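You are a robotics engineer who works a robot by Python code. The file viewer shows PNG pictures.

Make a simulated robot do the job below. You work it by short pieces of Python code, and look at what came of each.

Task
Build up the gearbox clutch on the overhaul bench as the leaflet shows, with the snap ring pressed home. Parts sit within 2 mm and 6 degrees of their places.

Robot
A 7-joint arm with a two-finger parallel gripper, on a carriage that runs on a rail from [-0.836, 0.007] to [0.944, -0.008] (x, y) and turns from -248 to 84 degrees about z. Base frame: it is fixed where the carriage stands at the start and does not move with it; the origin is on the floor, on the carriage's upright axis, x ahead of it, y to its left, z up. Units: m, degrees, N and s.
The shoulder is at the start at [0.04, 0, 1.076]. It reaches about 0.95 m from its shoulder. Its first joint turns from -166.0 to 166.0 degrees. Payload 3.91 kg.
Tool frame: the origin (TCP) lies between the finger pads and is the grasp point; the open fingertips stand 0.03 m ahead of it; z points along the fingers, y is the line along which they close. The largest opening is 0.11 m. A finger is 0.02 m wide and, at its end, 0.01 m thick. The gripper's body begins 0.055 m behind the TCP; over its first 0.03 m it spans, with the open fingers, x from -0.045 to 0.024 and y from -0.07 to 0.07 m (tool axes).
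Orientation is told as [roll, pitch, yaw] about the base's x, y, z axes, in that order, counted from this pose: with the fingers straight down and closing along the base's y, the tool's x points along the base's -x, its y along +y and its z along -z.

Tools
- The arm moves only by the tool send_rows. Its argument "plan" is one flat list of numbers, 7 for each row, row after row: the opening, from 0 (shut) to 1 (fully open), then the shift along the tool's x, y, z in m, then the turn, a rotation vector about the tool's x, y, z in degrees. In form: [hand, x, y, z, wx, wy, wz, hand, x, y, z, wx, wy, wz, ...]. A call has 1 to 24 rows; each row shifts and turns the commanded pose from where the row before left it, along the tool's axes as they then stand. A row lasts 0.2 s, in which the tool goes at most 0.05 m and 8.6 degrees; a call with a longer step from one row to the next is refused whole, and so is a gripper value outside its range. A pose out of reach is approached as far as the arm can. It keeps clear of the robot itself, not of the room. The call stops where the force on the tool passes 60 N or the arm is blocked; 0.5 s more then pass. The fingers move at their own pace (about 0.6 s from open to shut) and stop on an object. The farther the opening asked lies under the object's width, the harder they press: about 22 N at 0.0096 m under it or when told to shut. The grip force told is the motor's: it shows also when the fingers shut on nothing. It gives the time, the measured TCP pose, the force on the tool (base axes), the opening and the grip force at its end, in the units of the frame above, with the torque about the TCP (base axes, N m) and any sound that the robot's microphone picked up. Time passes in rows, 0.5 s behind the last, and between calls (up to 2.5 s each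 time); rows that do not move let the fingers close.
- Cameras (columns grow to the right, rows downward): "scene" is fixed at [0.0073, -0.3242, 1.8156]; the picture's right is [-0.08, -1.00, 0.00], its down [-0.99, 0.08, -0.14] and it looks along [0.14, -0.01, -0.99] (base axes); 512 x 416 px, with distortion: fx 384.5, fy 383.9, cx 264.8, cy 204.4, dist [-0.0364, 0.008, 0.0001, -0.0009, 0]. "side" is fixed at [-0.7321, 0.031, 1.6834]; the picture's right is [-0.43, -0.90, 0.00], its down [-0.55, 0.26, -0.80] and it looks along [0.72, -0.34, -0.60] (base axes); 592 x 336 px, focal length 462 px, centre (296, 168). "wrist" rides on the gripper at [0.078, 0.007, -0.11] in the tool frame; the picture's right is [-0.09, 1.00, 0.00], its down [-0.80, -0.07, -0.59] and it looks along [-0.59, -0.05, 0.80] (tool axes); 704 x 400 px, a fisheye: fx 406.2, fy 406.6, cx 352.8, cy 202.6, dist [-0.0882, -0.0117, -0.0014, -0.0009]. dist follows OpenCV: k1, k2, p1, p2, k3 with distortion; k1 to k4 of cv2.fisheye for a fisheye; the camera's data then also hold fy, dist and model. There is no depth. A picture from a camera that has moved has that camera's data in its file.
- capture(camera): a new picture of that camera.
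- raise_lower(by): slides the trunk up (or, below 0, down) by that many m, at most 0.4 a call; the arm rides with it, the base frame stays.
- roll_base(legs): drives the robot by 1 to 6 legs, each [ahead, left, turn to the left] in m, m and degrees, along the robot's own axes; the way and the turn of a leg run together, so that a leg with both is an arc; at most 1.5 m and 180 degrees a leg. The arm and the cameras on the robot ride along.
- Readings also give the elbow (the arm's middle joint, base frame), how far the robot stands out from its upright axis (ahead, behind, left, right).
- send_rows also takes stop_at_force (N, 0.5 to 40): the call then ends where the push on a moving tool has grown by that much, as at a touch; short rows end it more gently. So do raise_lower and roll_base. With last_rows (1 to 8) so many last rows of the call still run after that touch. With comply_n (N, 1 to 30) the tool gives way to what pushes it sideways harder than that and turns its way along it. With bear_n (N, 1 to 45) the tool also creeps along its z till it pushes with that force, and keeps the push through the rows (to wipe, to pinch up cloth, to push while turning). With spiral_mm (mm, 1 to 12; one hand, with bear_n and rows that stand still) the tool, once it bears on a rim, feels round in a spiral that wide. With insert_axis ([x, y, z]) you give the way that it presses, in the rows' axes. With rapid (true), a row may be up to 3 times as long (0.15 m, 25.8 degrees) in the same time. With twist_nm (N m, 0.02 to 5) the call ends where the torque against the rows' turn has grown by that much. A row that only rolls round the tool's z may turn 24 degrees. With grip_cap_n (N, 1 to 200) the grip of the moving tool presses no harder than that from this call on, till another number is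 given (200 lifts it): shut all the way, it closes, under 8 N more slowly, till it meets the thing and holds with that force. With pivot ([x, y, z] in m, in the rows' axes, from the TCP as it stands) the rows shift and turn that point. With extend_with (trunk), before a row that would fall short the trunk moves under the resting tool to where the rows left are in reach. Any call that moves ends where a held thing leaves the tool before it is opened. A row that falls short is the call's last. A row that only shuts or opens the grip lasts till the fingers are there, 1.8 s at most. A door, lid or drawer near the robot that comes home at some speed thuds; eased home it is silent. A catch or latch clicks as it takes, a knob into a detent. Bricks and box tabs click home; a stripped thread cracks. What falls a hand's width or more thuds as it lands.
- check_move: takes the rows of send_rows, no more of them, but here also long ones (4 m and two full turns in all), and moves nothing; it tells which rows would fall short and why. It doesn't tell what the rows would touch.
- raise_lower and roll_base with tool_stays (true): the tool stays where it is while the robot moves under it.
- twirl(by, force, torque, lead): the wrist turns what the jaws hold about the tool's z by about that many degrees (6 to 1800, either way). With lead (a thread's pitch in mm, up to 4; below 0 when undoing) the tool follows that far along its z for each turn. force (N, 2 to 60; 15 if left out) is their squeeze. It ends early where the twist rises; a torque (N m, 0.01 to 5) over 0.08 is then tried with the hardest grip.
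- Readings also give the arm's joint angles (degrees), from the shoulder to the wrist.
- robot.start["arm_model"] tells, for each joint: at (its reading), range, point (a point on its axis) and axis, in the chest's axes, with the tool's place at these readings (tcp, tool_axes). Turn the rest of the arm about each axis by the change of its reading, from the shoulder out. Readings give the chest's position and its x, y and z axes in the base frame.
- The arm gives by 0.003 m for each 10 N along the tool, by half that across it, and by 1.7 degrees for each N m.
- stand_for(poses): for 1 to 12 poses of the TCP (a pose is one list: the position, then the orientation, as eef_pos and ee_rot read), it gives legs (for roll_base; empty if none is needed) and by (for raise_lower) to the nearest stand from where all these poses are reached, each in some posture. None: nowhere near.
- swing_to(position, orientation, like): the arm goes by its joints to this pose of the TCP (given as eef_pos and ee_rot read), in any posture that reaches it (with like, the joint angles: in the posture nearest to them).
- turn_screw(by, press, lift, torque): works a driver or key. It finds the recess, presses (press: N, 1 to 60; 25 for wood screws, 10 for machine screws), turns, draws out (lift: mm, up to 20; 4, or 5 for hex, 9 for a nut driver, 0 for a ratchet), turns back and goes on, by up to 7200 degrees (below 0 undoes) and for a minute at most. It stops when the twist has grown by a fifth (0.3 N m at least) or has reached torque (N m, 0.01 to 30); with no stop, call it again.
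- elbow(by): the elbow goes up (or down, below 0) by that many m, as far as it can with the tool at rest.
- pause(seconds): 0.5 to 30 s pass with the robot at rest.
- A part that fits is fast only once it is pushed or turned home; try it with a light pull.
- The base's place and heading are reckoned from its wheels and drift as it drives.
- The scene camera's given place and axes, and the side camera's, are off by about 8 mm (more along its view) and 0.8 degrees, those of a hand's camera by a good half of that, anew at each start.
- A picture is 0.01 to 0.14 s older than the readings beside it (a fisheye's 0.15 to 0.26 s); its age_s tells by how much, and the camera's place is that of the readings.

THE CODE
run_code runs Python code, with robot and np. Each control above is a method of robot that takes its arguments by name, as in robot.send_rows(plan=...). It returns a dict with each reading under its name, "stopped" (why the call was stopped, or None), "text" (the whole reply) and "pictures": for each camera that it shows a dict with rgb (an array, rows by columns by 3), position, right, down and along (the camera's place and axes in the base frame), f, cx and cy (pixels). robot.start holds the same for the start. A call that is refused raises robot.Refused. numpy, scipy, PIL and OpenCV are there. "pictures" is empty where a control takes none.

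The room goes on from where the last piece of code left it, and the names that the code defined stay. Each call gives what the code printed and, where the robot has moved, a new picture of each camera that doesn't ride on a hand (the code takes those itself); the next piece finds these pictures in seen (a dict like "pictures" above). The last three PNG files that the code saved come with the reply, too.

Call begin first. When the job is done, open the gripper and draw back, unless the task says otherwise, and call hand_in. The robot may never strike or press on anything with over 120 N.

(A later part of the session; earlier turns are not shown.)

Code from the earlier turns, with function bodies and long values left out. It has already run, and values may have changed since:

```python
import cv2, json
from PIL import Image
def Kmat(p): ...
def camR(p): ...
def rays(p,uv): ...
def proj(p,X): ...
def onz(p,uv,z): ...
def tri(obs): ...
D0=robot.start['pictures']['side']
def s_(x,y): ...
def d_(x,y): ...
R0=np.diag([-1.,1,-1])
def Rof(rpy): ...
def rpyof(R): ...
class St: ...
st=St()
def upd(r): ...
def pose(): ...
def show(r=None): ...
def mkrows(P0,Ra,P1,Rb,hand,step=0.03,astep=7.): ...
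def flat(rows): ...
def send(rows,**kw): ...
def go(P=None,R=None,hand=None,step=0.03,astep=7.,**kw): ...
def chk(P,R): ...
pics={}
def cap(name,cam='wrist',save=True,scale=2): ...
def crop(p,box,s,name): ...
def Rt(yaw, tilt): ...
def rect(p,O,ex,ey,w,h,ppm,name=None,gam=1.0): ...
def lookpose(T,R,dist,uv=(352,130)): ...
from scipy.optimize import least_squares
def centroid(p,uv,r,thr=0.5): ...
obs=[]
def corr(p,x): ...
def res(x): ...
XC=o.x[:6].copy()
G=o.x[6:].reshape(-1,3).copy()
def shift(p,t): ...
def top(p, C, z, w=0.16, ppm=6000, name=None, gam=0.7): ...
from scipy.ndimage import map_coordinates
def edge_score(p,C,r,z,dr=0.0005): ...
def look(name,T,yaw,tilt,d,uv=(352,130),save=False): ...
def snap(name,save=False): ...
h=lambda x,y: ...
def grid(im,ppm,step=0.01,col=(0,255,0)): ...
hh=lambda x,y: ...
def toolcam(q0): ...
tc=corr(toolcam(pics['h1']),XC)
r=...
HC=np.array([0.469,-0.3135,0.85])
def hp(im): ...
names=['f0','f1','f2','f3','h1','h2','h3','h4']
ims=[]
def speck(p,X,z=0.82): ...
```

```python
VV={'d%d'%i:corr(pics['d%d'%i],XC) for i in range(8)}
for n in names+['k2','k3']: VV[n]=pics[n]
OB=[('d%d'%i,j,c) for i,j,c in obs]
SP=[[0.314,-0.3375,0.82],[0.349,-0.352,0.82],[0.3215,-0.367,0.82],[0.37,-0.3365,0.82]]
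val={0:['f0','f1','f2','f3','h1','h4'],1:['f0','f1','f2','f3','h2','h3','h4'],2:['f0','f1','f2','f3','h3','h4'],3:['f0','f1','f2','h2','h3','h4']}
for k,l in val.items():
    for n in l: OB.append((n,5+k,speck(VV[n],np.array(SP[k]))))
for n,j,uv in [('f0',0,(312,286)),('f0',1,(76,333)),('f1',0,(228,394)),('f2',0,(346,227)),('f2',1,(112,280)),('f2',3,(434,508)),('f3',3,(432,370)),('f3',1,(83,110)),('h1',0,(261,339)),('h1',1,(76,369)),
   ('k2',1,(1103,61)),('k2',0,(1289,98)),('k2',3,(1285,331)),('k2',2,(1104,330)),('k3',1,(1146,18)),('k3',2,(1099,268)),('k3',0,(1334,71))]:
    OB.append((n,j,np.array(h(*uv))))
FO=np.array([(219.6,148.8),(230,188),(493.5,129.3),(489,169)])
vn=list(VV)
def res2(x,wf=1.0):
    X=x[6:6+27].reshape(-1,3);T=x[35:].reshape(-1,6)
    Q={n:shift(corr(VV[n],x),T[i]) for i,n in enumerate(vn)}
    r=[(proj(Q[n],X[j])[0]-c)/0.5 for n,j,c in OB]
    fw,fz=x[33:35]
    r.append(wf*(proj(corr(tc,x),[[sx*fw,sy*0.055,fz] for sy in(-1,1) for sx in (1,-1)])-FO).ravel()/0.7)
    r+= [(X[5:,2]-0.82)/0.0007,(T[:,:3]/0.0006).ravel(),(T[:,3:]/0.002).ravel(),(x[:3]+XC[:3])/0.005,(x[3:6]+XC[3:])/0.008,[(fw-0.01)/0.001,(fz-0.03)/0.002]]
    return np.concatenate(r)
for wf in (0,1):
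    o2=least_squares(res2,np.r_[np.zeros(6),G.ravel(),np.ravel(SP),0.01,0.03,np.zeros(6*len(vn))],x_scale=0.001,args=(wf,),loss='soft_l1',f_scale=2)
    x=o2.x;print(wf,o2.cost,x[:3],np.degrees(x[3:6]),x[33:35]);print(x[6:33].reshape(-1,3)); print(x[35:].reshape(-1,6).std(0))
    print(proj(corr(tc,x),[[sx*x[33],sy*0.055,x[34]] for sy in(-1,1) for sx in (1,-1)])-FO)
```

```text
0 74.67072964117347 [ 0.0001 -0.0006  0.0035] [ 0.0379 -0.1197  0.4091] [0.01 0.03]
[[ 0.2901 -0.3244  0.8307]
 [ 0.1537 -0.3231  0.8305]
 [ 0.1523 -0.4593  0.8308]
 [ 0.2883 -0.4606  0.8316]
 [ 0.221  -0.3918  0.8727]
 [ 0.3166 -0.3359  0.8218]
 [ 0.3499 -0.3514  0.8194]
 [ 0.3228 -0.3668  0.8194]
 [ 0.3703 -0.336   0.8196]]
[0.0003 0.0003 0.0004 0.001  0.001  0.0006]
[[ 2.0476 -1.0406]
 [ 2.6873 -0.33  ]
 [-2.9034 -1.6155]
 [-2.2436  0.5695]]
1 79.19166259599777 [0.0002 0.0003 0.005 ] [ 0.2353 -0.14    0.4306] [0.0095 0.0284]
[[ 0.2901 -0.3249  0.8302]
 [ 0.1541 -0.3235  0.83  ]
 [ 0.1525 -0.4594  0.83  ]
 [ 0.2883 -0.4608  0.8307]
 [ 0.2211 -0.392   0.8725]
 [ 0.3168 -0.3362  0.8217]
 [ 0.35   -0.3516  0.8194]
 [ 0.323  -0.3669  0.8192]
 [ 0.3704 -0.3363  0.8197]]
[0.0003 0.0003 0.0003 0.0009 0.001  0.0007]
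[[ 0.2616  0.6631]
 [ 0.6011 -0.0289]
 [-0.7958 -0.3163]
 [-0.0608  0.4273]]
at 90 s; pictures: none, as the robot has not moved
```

```python
XC2=o2.x[:6].copy();G=o2.x[6:21].reshape(-1,3).copy();DC=np.array([0.2212,-0.3921,0.866])
tc=corr(tc,XC2)
def snap(name,save=False):
    upd(robot.pause(seconds=0.5));p=cap(name,save=save);pics[name]=corr(corr(p,XC),XC2);return pics[name]
def fine(P,R=None,n=2,tol=0.0007,**kw):
    for i in range(n):
        r=go(P,R,**kw)
        if r['stopped']: return r
        upd(robot.pause(seconds=0.5))
        if np.linalg.norm(pose()[0]-P)<tol: break
    return r
def circfit(views,C,r,z,free=(0,1),ang=None,sign=0,chan=None,win=0.002,verbose=True):
    # fit a horizontal circle to edges
    x0=np.array([C[0],C[1],z,r],float);a=np.radians(np.arange(0,360,3.) if ang is None else ang);u=np.c_[np.cos(a),np.sin(a),0*a]
    for it in range(3):
        pts=[]
        for p in views:
            g=p['rgb'].astype(np.float32);g=g.mean(2) if chan is None else g@np.array(chan,np.float32)
            ds=np.linspace(-win,win,41) if it==0 else np.linspace(-win*0.6,win*0.6,41)
            X=x0[:3]+(x0[3]+ds)[None,:,None]*u[:,None,:]
            uv=proj(p,X.reshape(-1,3)).reshape(len(a),-1,2)
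            v=map_coordinates(g,[uv[...,1],uv[...,0]],order=3,mode='nearest');d=np.gradient(v,axis=1);d=np.abs(d) if sign==0 else d*sign
            k=d.argmax(1);ok=(k>1)&(k<39);w=d.max(1);ok&=w>0.3*np.median(w)
            pts.append(uv[np.arange(len(a)),k][ok])
        def f(y):
            x=x0.copy();x[list(free)]=y
            return np.concatenate([np.linalg.norm(onz(p,q,x[2])[:,:2]-x[:2],axis=1)-x[3] for p,q in zip(views,pts)])*1000
        s=least_squares(f,x0[list(free)],x_scale=0.001,loss='cauchy',f_scale=0.3);x0[list(free)]=s.x
    if verbose: print('circle',x0,'mad',np.median(np.abs(s.fun)).round(2),len(s.fun))
    return x0
ha=corr(pics['h1'],XC2)
fine(np.array([0.469,-0.3135,0.92]),Rt(-90,0),hand=0.6);hb=snap('hb',True);show()
c=circfit([ha,hb],[0.469,-0.3135],0.0195,0.852,free=(0,1,2,3),chan=[1,0,-1],sign=-1,ang=np.arange(160,380,3.),win=0.003)
c2=circfit([ha,hb],c,0.013,c[2],free=(0,1,2,3),sign=1)
Image.fromarray(np.hstack([grid(top(q,c2,0.84,0.1,6000),6000) for q in (ha,hb)])).save('a.png')
```

```text
{'stopped': None, 'eef_pos': [0.4694, -0.3141, 0.9193], 'ee_rot': [0.1, 0.0, -89.7], 'force': [0.2, -0.5, -0.4], 'moment': [0.01, -0.02, 0.02], 'opening': 0.0658, 'gripper_force': 0.0, 'joint angles': [40.3, 36.4, 5.4, 100.2, -4.4, 43.5, 57.0]} {}
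circle [ 0.4684 -0.3143  0.8544  0.019 ] mad 0.09 148
circle [ 0.4684 -0.3143  0.8548  0.0126] mad 0.12 240
at 93 s; pictures: scene, side, hb.png, a.png
```

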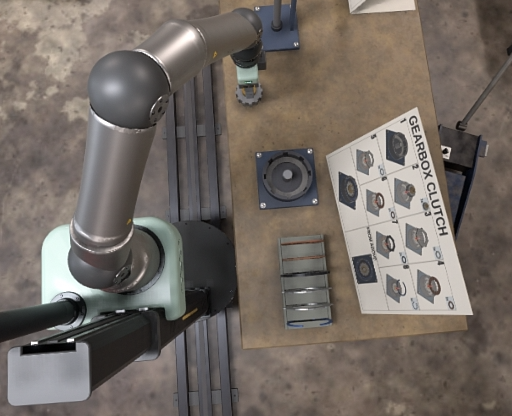

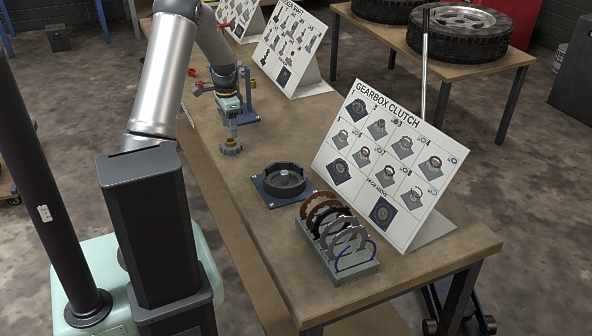

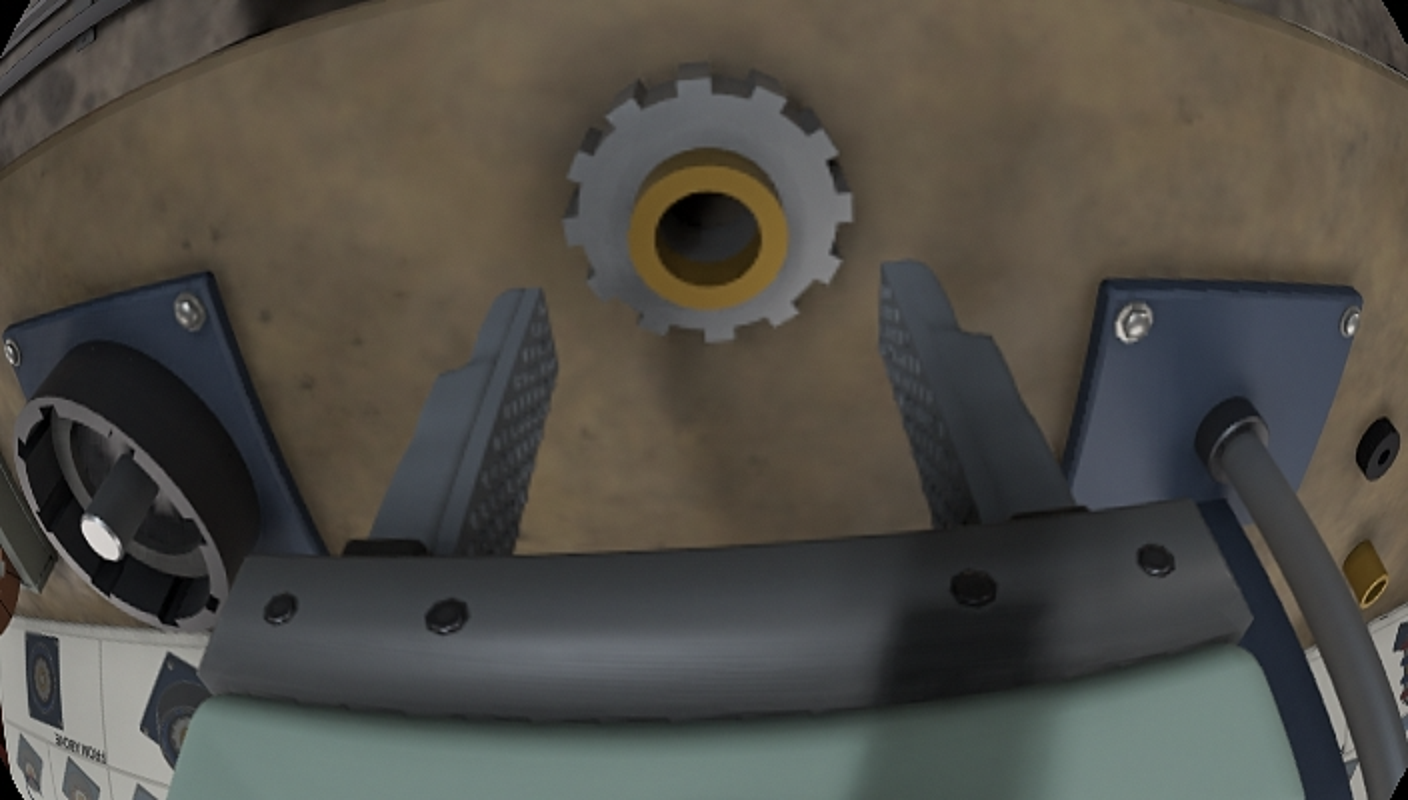

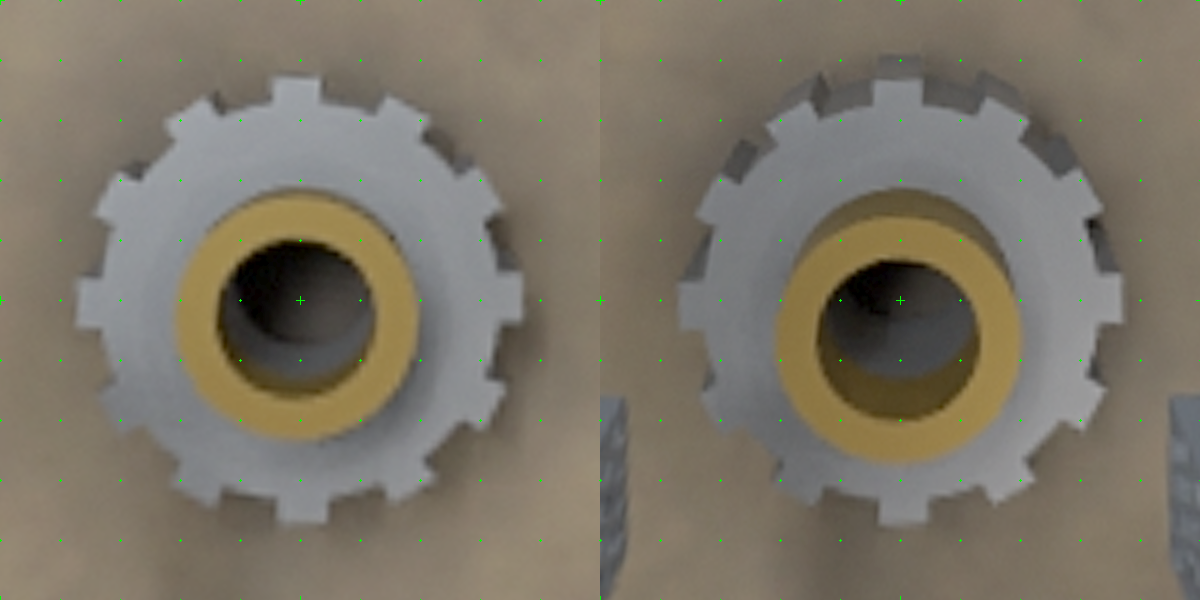

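```python
r=go([0.4684,-0.3143,0.892],Rt(-89.2,0),hand=0.55,step=0.008,stop_at_force=4);show()
p=snap('hc');c=circfit([p],[0.4684,-0.3143],0.0128,0.854,free=(0,1,3),sign=1)
if np.hypot(c[0]-0.4684,c[1]+0.3143)<0.002 and not r['stopped']:
    r=fine(np.array([c[0],c[1],0.8735]),Rt(-89.2,0),step=0.005,stop_at_force=4);show()
snap('hd',True)
```

```text
{'stopped': None, 'eef_pos': [0.4676, -0.3145, 0.895], 'ee_rot': [-0.3, 0.0, -89.8], 'force': [0.2, 0.6, -0.5], 'moment': [0.0, 0.02, -0.03], 'opening': 0.0606, 'gripper_force': 0.0, 'joint angles': [39.8, 39.1, 4.7, 100.4, -4.7, 41.1, 57.2]} {}
circle [ 0.4678 -0.3135  0.854   0.0127] mad 0.12 120
{'stopped': None, 'eef_pos': [0.4686, -0.3135, 0.8735], 'ee_rot': [0.1, 0.0, -88.8], 'force': [0.4, -1.0, -0.5], 'moment': [0.02, 0.0, 0.04], 'opening': 0.0606, 'gripper_force': 0.1, 'joint angles': [39.8, 41.1, 4.8, 100.7, -4.8, 38.3, 56.3]} {}
at 98 s; pictures: scene, side, hd.png
```

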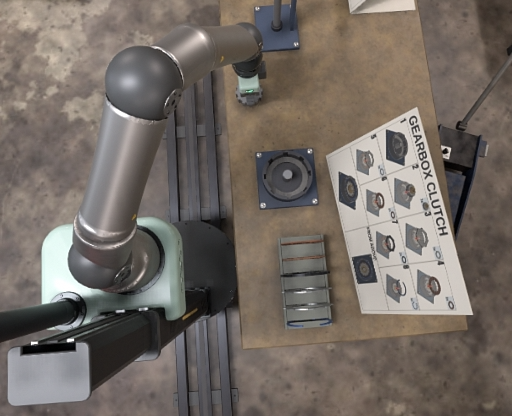

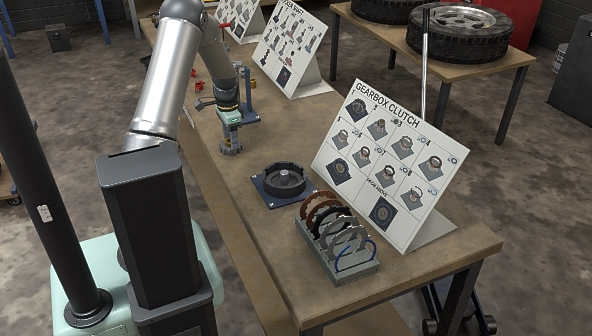

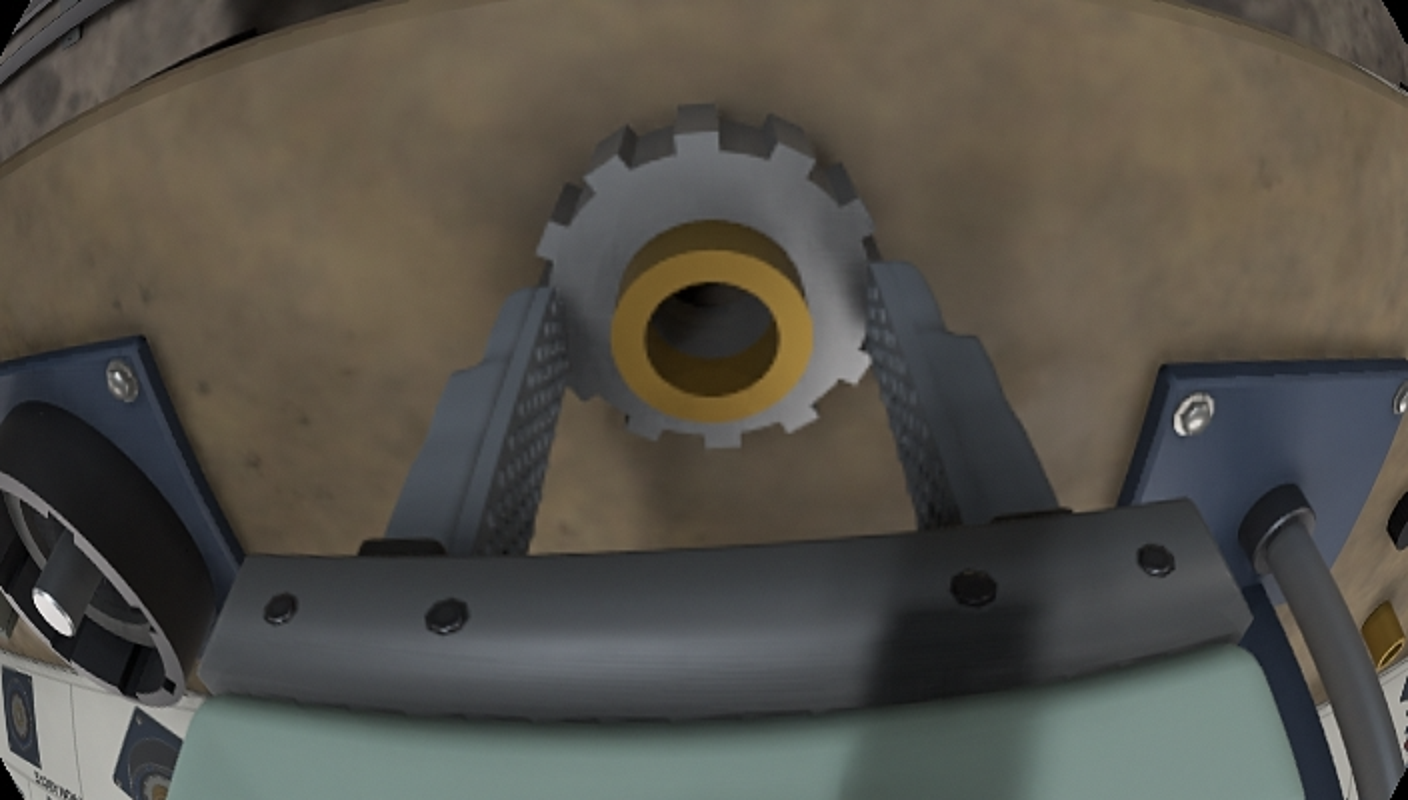

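```python
def grip(v,n=2,**kw):
    r=send([[v,0,0,0,0,0,0]]*n,**kw);return r
grip(0.42);grip(0.0);show()
P,R=pose()
go(P+[0,0,0.02],step=0.005);upd(robot.pause(seconds=1));show()
p=snap('he')
def inhand(p):
    q=dict(p);q['position']=R0@tc['position'];M=R0@camR(tc);q['right'],q['down'],q['along']=M.T;return q
# frame: origin TCP, axes as for yaw 0 (z up)
ch=circfit([inhand(p)],[0,0],0.0127,-0.0195,free=(0,1,2),sign=1)
go(P+[0,0,0.09],step=0.015)
fine(np.array([DC[0],DC[1],0.945]),Rt(-90,0),step=0.02);show()
p=snap('hf',True)
ch=circfit([inhand(p)],[0,0],0.0127,-0.0195,free=(0,1,2),sign=1)
```

```text
{'stopped': None, 'eef_pos': [0.4682, -0.3135, 0.8734], 'ee_rot': [0.1, 0.0, -88.7], 'force': [-1.8, 0.4, 0.0], 'moment': [-0.08, -0.1, -0.01], 'opening': 0.0372, 'gripper_force': 22.5, 'joint angles': [39.8, 41.1, 4.7, 100.7, -4.8, 38.4, 56.2]} {}
{'stopped': None, 'eef_pos': [0.468, -0.3128, 0.8938], 'ee_rot': [0.0, 0.1, -88.8], 'force': [-0.2, -0.7, -5.9], 'moment': [-0.01, -0.02, 0.05], 'opening': 0.0372, 'gripper_force': 22.2, 'joint angles': [39.8, 39.0, 4.8, 100.5, -4.4, 40.7, 56.0]} {}
circle [ 0.0007 -0.0002 -0.0199  0.0127] mad 0.12 120
{'stopped': None, 'eef_pos': [0.2213, -0.3945, 0.9426], 'ee_rot': [0.1, -0.4, -90.1], 'force': [-0.6, -1.1, -6.1], 'moment': [-0.02, 0.01, 0.04], 'opening': 0.0372, 'gripper_force': 21.9, 'joint angles': [67.3, 23.1, 2.3, 119.5, -1.6, 37.0, 26.2]} {}
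circle [ 0.0007 -0.0002 -0.0198  0.0127] mad 0.12 116
at 109 s; pictures: scene, side, hf.png
```

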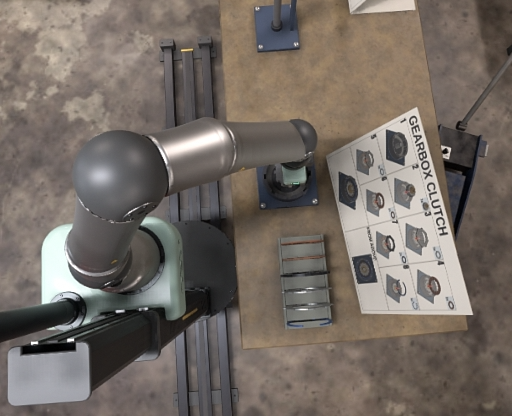

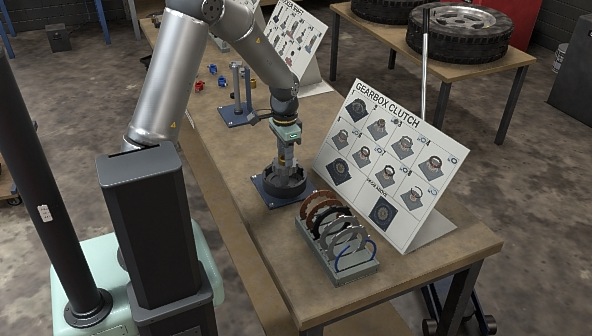

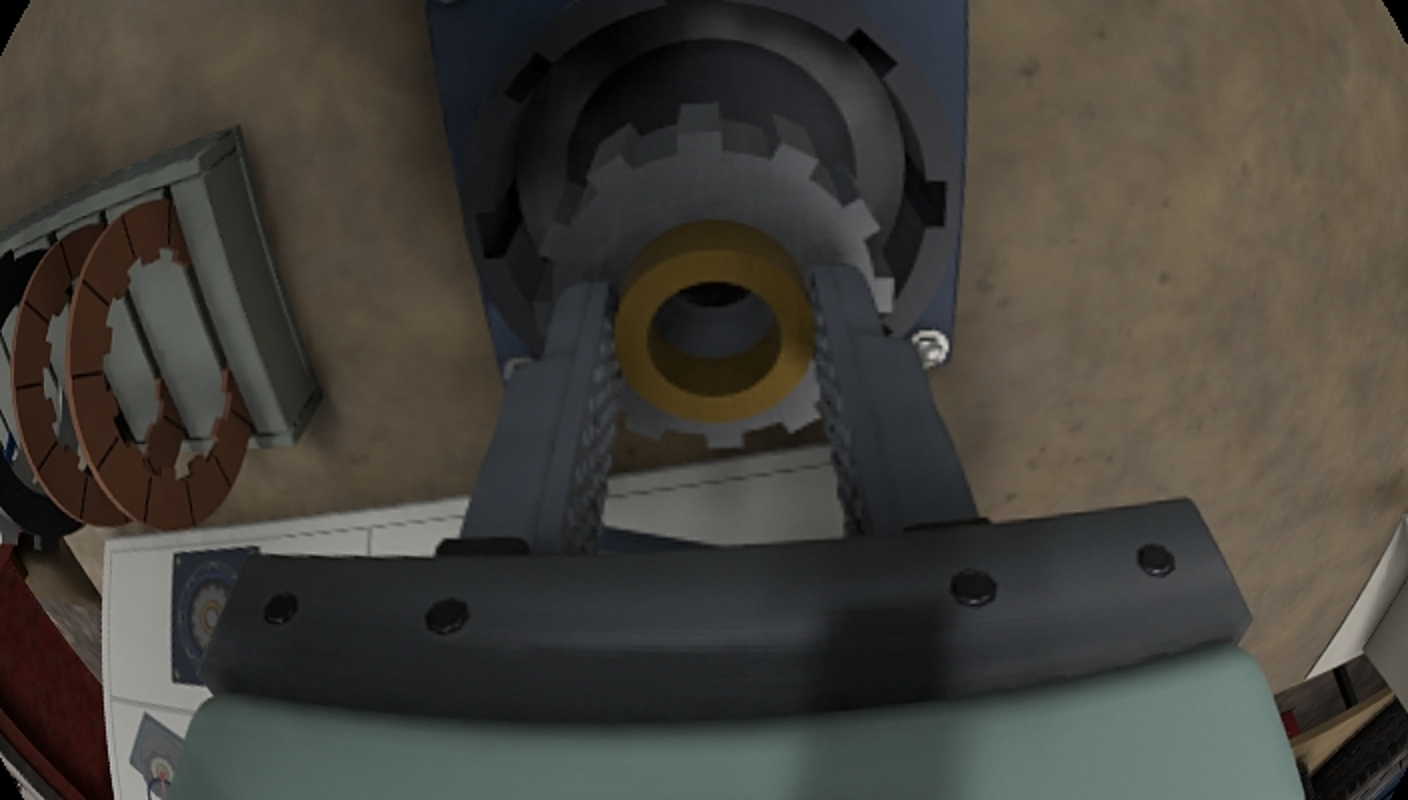

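```python
Vd=[shift(corr(VV['d%d'%i],XC2),o2.x[35:].reshape(-1,6)[i]) for i in range(8)]
rim=circfit(Vd[:6],DC,0.0555,0.866,free=(0,1,2,3),win=0.0012)
rimo=circfit(Vd[:6],DC,0.0645,0.866,free=(0,1,2,3),win=0.0012)
led=circfit(Vd[:6],DC,0.0412,0.841,free=(0,1,2,3),win=0.0012,sign=1)
post=circfit(Vd[:6],DC,0.0124,0.8725,free=(0,1,2,3),win=0.0015,sign=-1)
def rel(d,**kw):
    P,R=pose();return send([[st.hand,*(R.T@np.array(d,float)),0,0,0]],**kw)
for d in [(0,0,0),(0,0.001,0),(0,0.001,0),(0,0.001,0),(0,-0.001,0),(0.001,0,0),(-0.001,0,0),(0,0,0)]:
    r=rel(d);a=pose()[0];p=snap('t');P,R=pose()
    c=circfit([p],DC,led[3],led[2],ang=np.arange(20,160,2.),sign=1,verbose=False)
    print(d,a,P,st.r['ee_rot'],p['position']-R@tc['position'],'vis',(P[:2]-(c[:2]-led[:2])), c[:2]-led[:2])
```

```text
circle [ 0.2212 -0.3924  0.8669  0.0548] mad 0.23 525
circle [ 0.2211 -0.3923  0.8671  0.0637] mad 0.19 598
circle [ 0.2211 -0.3923  0.8409  0.0407] mad 0.21 654
circle [ 0.2211 -0.3923  0.8731  0.0124] mad 0.26 651
(0, 0, 0) [ 0.2213 -0.3945  0.9427] [ 0.2213 -0.3945  0.9427] [0.1, -0.4, -90.1] [ 0.2209 -0.3952  0.9424] vis [ 0.2216 -0.3938] [-0.0003 -0.0007]
(0, 0.001, 0) [ 0.2205 -0.3933  0.9441] [ 0.2206 -0.3933  0.9439] [0.1, -0.4, -90.1] [ 0.2205 -0.394   0.9441] vis [ 0.2213 -0.3926] [-0.0007 -0.0007]
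(0, 0.001, 0) [ 0.2206 -0.3934  0.9439] [ 0.2206 -0.3934  0.9439] [0.1, -0.4, -90.1] [ 0.2205 -0.394   0.944 ] vis [ 0.2214 -0.3927] [-0.0008 -0.0007]
(0, 0.001, 0) [ 0.2216 -0.3911  0.9435] [ 0.2217 -0.3913  0.9435] [0.1, -0.4, -90.1] [ 0.2221 -0.3917  0.9425] vis [ 0.2209 -0.3916] [0.0008 0.0003]
(0, -0.001, 0) [ 0.2222 -0.3943  0.9441] [ 0.2221 -0.3942  0.9441] [0.1, -0.4, -90.1] [ 0.2223 -0.3947  0.9458] vis [ 0.2208 -0.3927] [ 0.0013 -0.0015]
(0.001, 0, 0) [ 0.2237 -0.3931  0.9434] [ 0.2235 -0.3931  0.9435] [0.1, -0.4, -90.1] [ 0.2241 -0.3931  0.9439] vis [ 0.2231 -0.3923] [ 0.0004 -0.0008]
(-0.001, 0, 0) [ 0.222  -0.3936  0.9446] [ 0.222  -0.3936  0.9447] [0.1, -0.4, -90.1] [ 0.2224 -0.3933  0.9441] vis [ 0.2226 -0.3932] [-0.0006 -0.0004]
(0, 0, 0) [ 0.222  -0.3936  0.9447] [ 0.222  -0.3936  0.9446] [0.1, -0.4, -90.1] [ 0.2224 -0.3933  0.9441] vis [ 0.2226 -0.3932] [-0.0006 -0.0004]
at 117 s; pictures: scene, side
```

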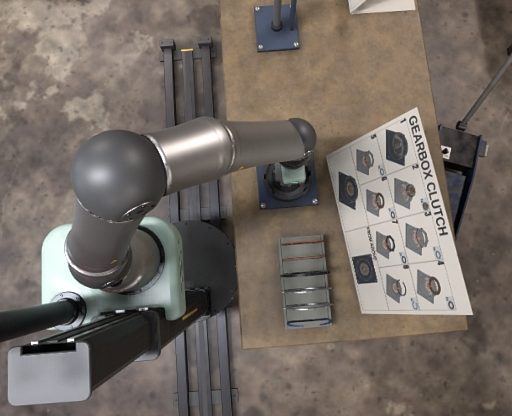

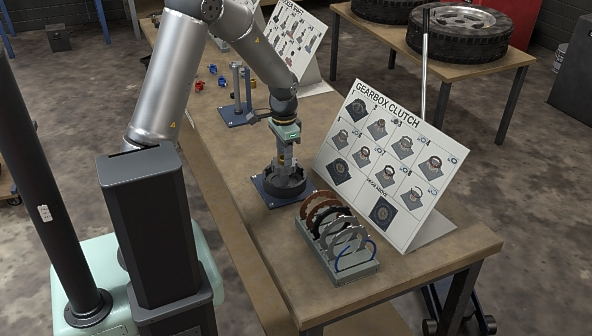

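```python
DC=np.array([0.2211,-0.3923,0.867])
def relR(d,R1=None,n=1,hand=None,**kw):
    P,R=pose();R1=R if R1 is None else R1
    rows=mkrows(P,R,P+np.array(d,float),R1,st.hand if hand is None else hand,step=max(np.linalg.norm(d)/n,1e-6)*1.0001)
    return send(rows,**kw)
def visled():
    p=snap('t');P,R=pose()
    c=circfit([p],DC,led[3],led[2],ang=np.arange(20,160,2.),sign=1,verbose=False)
    return (p['position']-R@tc['position'])[:2]-(c[:2]-led[:2])
relR([0,0.001,-0.0135],Rt(-90,0),n=3,stop_at_force=3);show()
for i in range(3):
    v=visled();e=np.array([0.2213,-0.3916])-v;print(v,e,st.r['ee_rot'],st.r['eef_pos'])
    if np.linalg.norm(e)<0.0005:break
    relR([e[0]*0.8,e[1]*0.8,0])
r=relR([0,0,-0.016],n=16,stop_at_force=4);show()
upd(robot.pause(seconds=0.5));show()
```

```text
{'stopped': None, 'eef_pos': [0.2225, -0.3932, 0.9302], 'ee_rot': [0.2, 0.2, -89.7], 'force': [0.3, 0.2, -6.9], 'moment': [-0.01, 0.02, 0.0], 'opening': 0.0372, 'gripper_force': 21.7, 'joint angles': [67.2, 24.5, 2.3, 119.9, -1.3, 35.7, 25.7]} {}
[ 0.2216 -0.3912] [-0.0003 -0.0004] [0.1, 0.2, -89.6] [0.2225, -0.3932, 0.9303]
[ 0.2217 -0.3912] [-0.0004 -0.0004] [0.1, 0.2, -89.6] [0.2225, -0.3932, 0.9303]
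{'stopped': "stopped in row 6: the force on the tool changed by as much as was asked; the commanded pose now lies on the row's line, as far along as the tool got", 'eef_pos': [0.2221, -0.3921, 0.9274], 'ee_rot': [0.1, 0.2, -89.6], 'force': [-0.5, -0.3, -5.9], 'moment': [0.03, 0.0, -0.01], 'opening': 0.0372, 'gripper_force': 21.9, 'joint angles': [67.2, 24.9, 2.2, 119.9, -1.3, 35.3, 25.6]} {}
{'stopped': None, 'eef_pos': [0.2221, -0.3922, 0.9274], 'ee_rot': [0.1, 0.2, -89.6], 'force': [-0.8, 0.3, -6.8], 'moment': [0.01, 0.01, 0.03], 'opening': 0.0372, 'gripper_force': 22.6, 'joint angles': [67.2, 24.9, 2.2, 119.9, -1.3, 35.3, 25.6]} {}
at 121 s; pictures: scene, side
```

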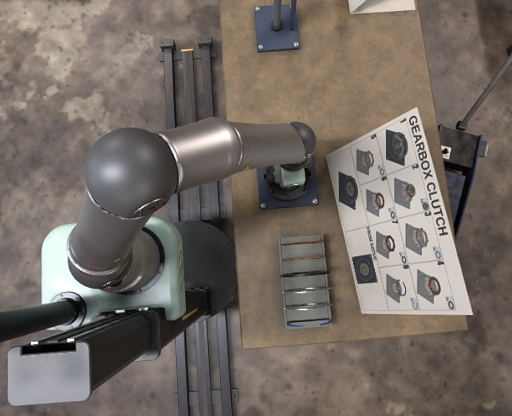

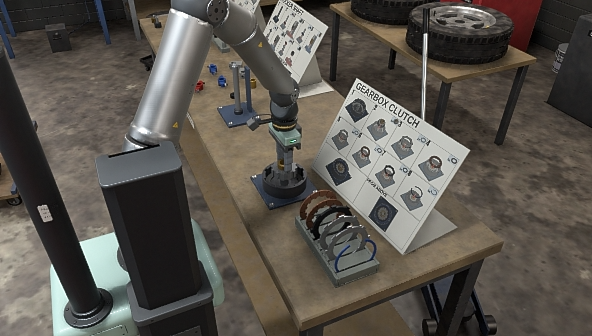

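```python
r=send([[0,0,0,0,0,0,0]]*4,bear_n=8,spiral_mm=3);print(r['text'])
snap('hg',True);show()
```

```text
time_s: 141.1
eef_pos: [0.2218, -0.3928, 0.8874]
ee_rot: [-0.4, 0.2, -89.2]
force: [-16.3, 6.5, 5.6]
mean force: [-0.54, -0.14, 0.07]
moment: [0.08, 0.05, -0.03]
opening: 0.0376
gripper_force: 21.6
joint angles: [65.1, 30.0, 0.2, 120.1, -0.8, 30.5, 25.0]
elbow: [0.1339, -0.203, 1.3886]
joints allow a turn about the tool's z of: [200.0, -250.0]
the tool went since the first touch: [0.0002, 0.0006, -0.0009]
trunk travel left (down, up): [-0.521, 0.069]
robot x, y, heading: [-0.0023, 0.0009, 0.0]
stands out: [1.155, 1.046, 0.22, 0.452]
chest position: [-0.0013, 0.0019, 1.0765]
chest axes: [[1.0, -0.0004, 0.0011], [0.0004, 1.0, -0.0006], [-0.0011, 0.0006, 1.0]]
{'stopped': None, 'eef_pos': [0.2218, -0.3928, 0.8873], 'ee_rot': [-0.5, 0.4, -89.2], 'force': [-16.6, 5.5, 4.6], 'moment': [0.12, 0.06, -0.03], 'opening': 0.0376, 'gripper_force': 22.3, 'joint angles': [65.0, 30.0, 0.1, 120.0, -0.8, 30.6, 25.1]} {}
at 142 s; pictures: scene, side, hg.png
```

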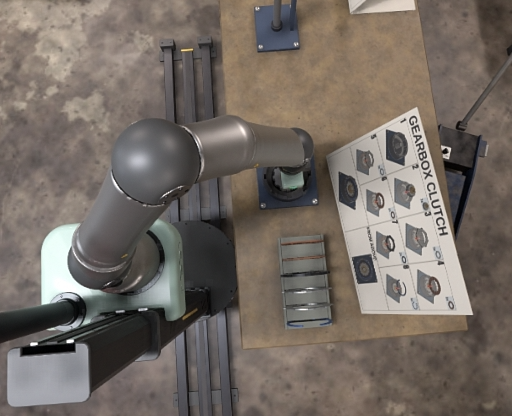

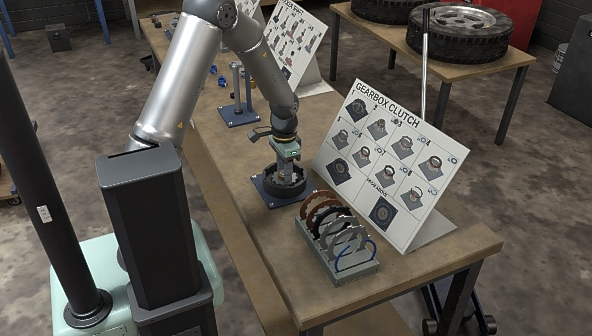

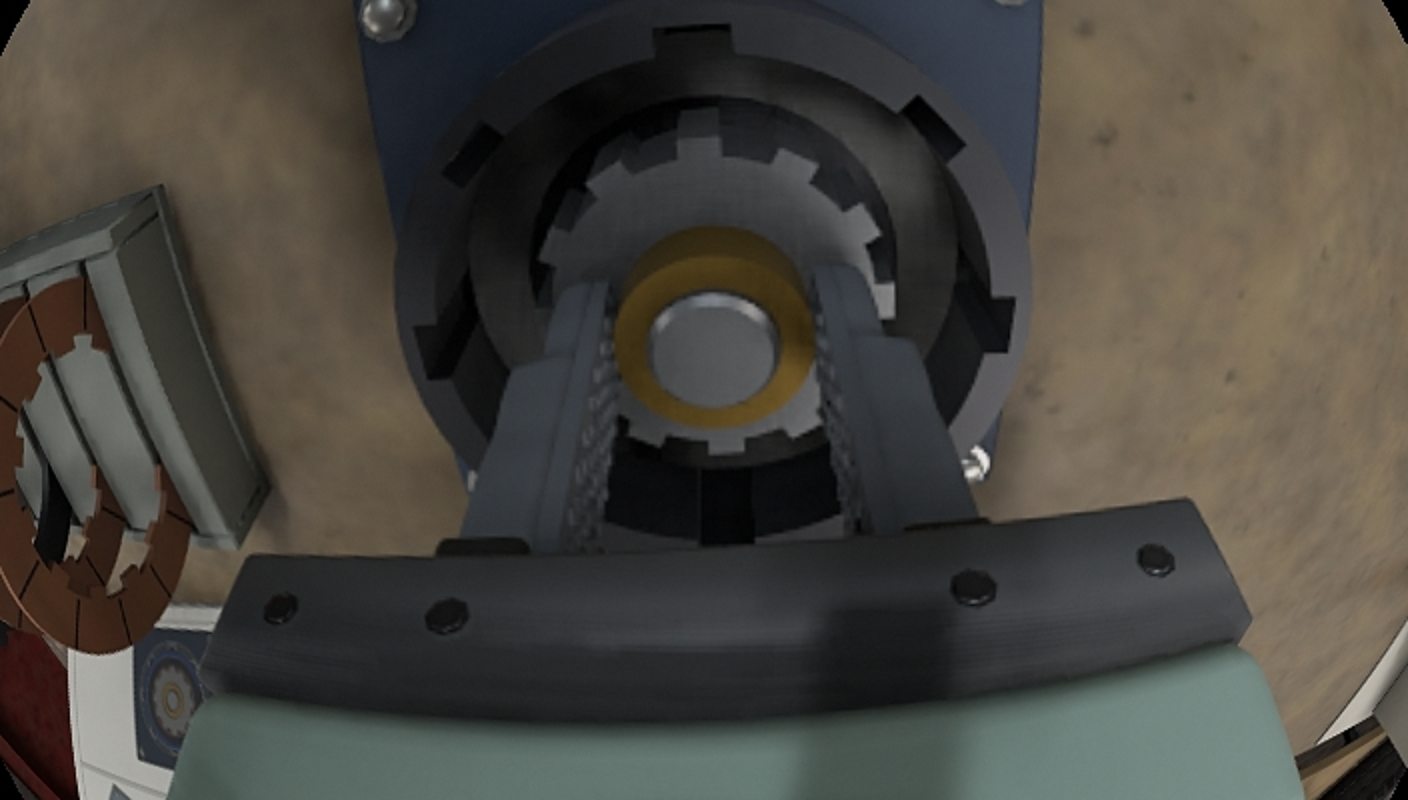

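```python
relR([-0.002,0.0007,0],n=2);show()
grip(0.5,3);show()
relR([0,0,0.06],n=4)
a=look('a1',DC,-90,-15,0.24);b=look('a2',DC,-90,12,0.24,save=True)
c=circfit([a,b],DC,0.019,0.868,free=(0,1,2,3),chan=[1,0,-1],sign=-1,ang=np.arange(170,370,3.),win=0.003)
Image.fromarray(np.hstack([grid(top(q,DC,0.854,0.14,5000),5000) for q in (a,b)])).save('a.png')
```

```text
{'stopped': None, 'eef_pos': [0.2218, -0.3928, 0.8873], 'ee_rot': [-0.5, 0.4, -89.2], 'force': [-10.6, 4.3, 5.5], 'moment': [0.18, 0.12, -0.05], 'opening': 0.0376, 'gripper_force': 21.6, 'joint angles': [65.1, 30.0, 0.1, 120.0, -0.8, 30.6, 25.0]} {}
{'stopped': None, 'eef_pos': [0.2216, -0.3927, 0.8875], 'ee_rot': [-0.5, 0.4, -89.2], 'force': [1.5, -0.8, -0.3], 'moment': [0.03, -0.01, -0.01], 'opening': 0.0547, 'gripper_force': 0.1, 'joint angles': [65.2, 29.8, 0.2, 120.2, -0.7, 30.5, 24.7]} {}
a1 [ 0.2243 -0.3925  0.9771]
a2 [ 0.2243 -0.3425  0.9652]
circle [ 0.2211 -0.3922  0.8722  0.0188] mad 0.1 134
at 149 s; pictures: scene, side, a2.png, a.png
```

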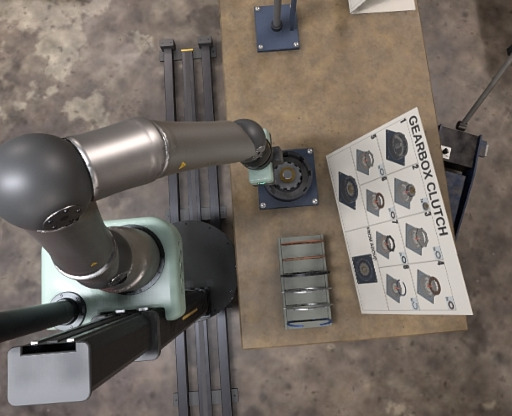

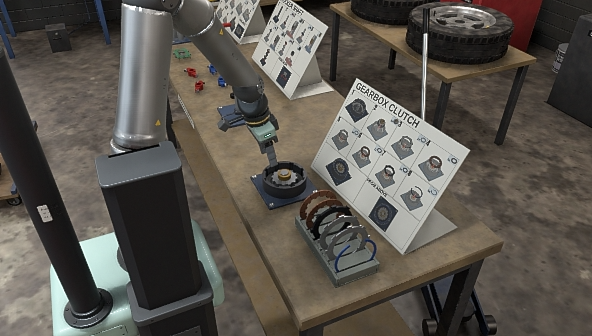

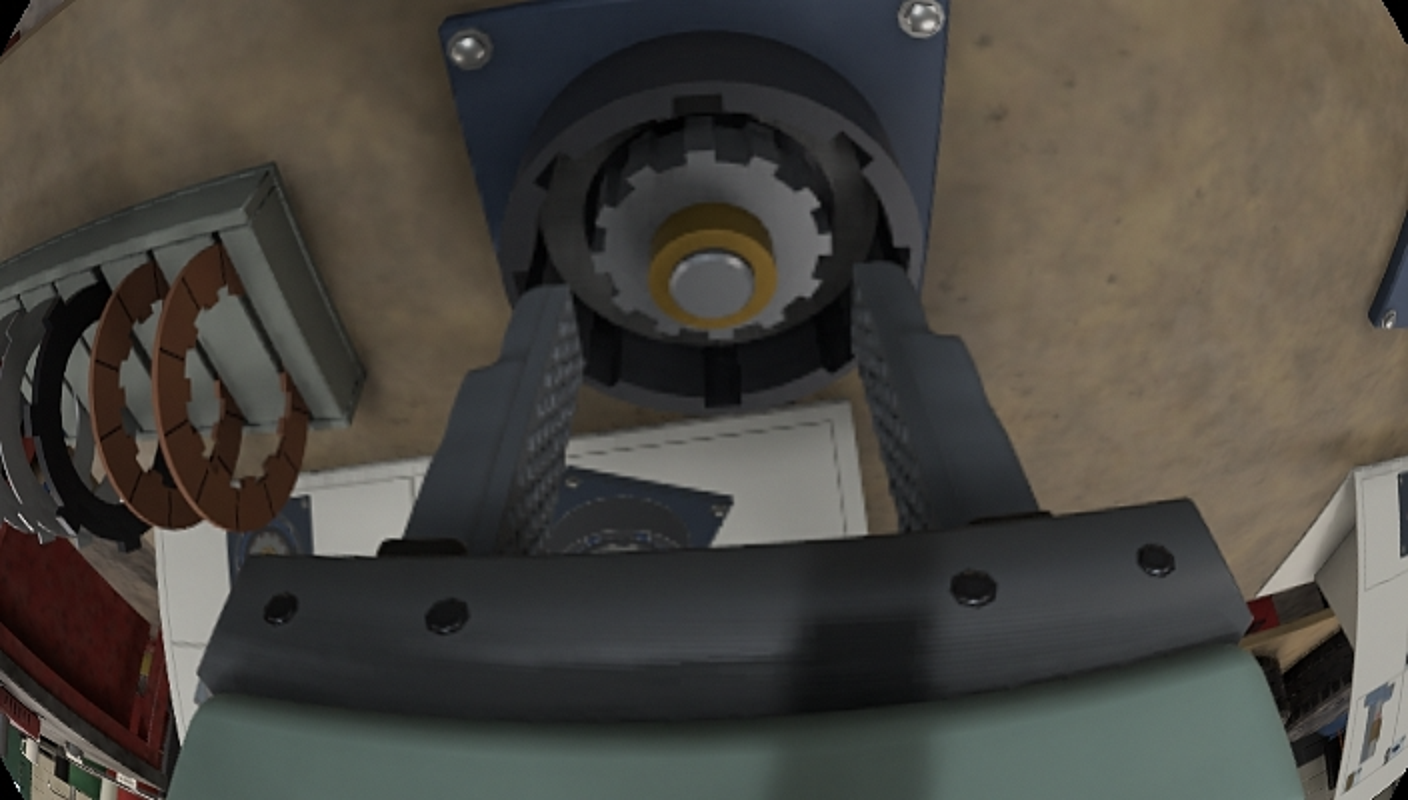

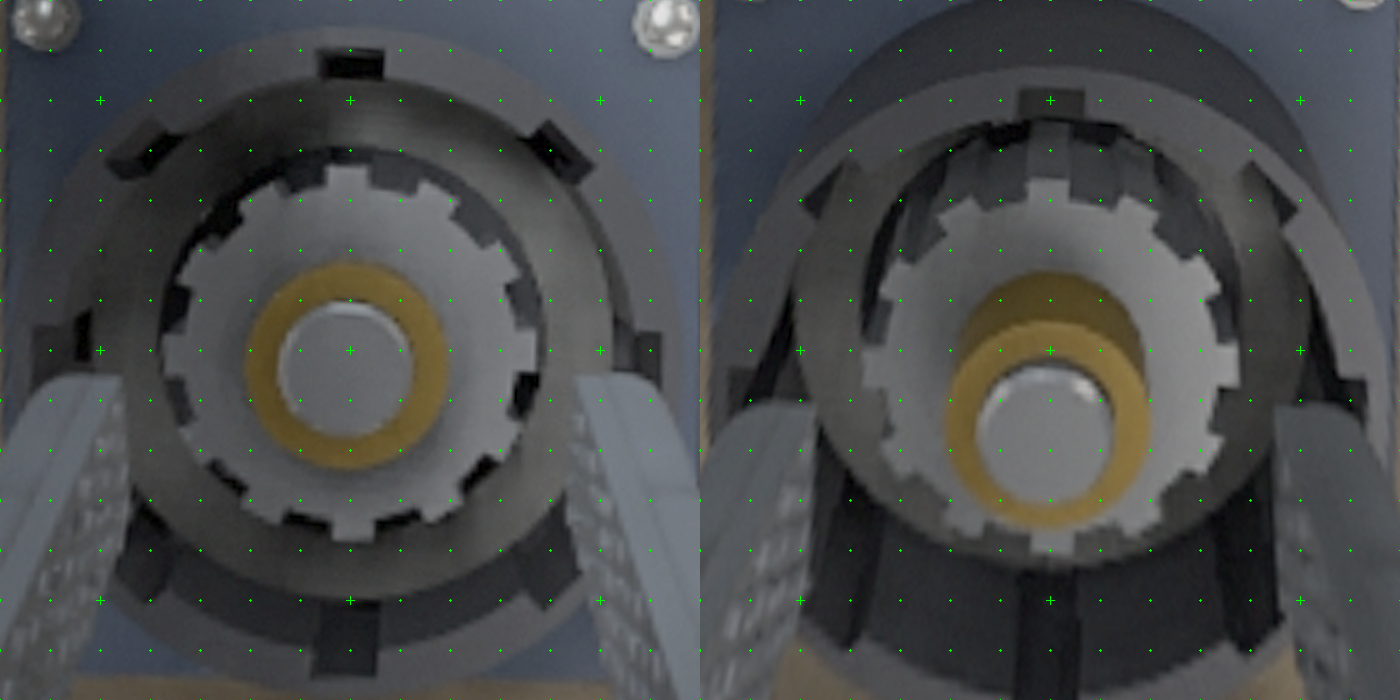

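```python
print('edge',onz(ha,[h(400,116),h(600,77),h(800,64),h(1000,66)],0.82),onz(ha,[h(600,68),h(800,53)],0.82))
Image.fromarray(grid(rect(ha,[0.42,-0.27,0.82],[1,0,0],[0,-1,0],0.25,0.1,5000,gam=0.7),5000)).save('a.png')
go([0.15,-0.39,1.02],Rt(-90,0),hand=0.2)
for rpy in ([-90,0,0],[90,0,180]):
    print(rpy,Rof(rpy));chk([0.42,-0.24,0.83],rpy)
fine(np.array([-0.0685,-0.4095,1.0]),Rt(-90,0));show()
p=snap('s1',True)
Image.fromarray(grid(rect(p,[-0.0685,-0.4095,0.94],[1,0,0],[0,-1,0],0.2,0.14,6000,gam=0.7),6000)).save('b.png')
```

```text
edge [[ 0.363  -0.2518  0.82  ]
 [ 0.4381 -0.2501  0.82  ]
 [ 0.5059 -0.2514  0.82  ]
 [ 0.5784 -0.2518  0.82  ]] [[ 0.4383 -0.2469  0.82  ]
 [ 0.5062 -0.2475  0.82  ]]
[-90, 0, 0] [[-1.  0.  0.]
 [ 0.  0. -1.]
 [ 0. -1. -0.]]
every row is in reach
[90, 0, 180] [[ 1. -0. -0.]
 [-0. -0. -1.]
 [ 0.  1. -0.]]
would fall short: row 3, 4, 5, 6 (row 3: joint 4 at its end (1 is at the shoulder); short by 0.056 m and 18.0 degrees; another posture of the arm reaches the last pose; with extend_with the robot looks for a place from which the rows are in reach)
{'stopped': None, 'eef_pos': [-0.069, -0.4102, 0.9987], 'ee_rot': [0.0, -0.2, -90.1], 'force': [0.8, -0.1, 0.0], 'moment': [0.0, 0.0, 0.0], 'opening': 0.0214, 'gripper_force': 0.1, 'joint angles': [92.9, 16.5, -13.8, 118.7, 5.7, 45.2, -20.1]} {}
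at 154 s; pictures: scene, side, a.png, s1.png, b.png
```

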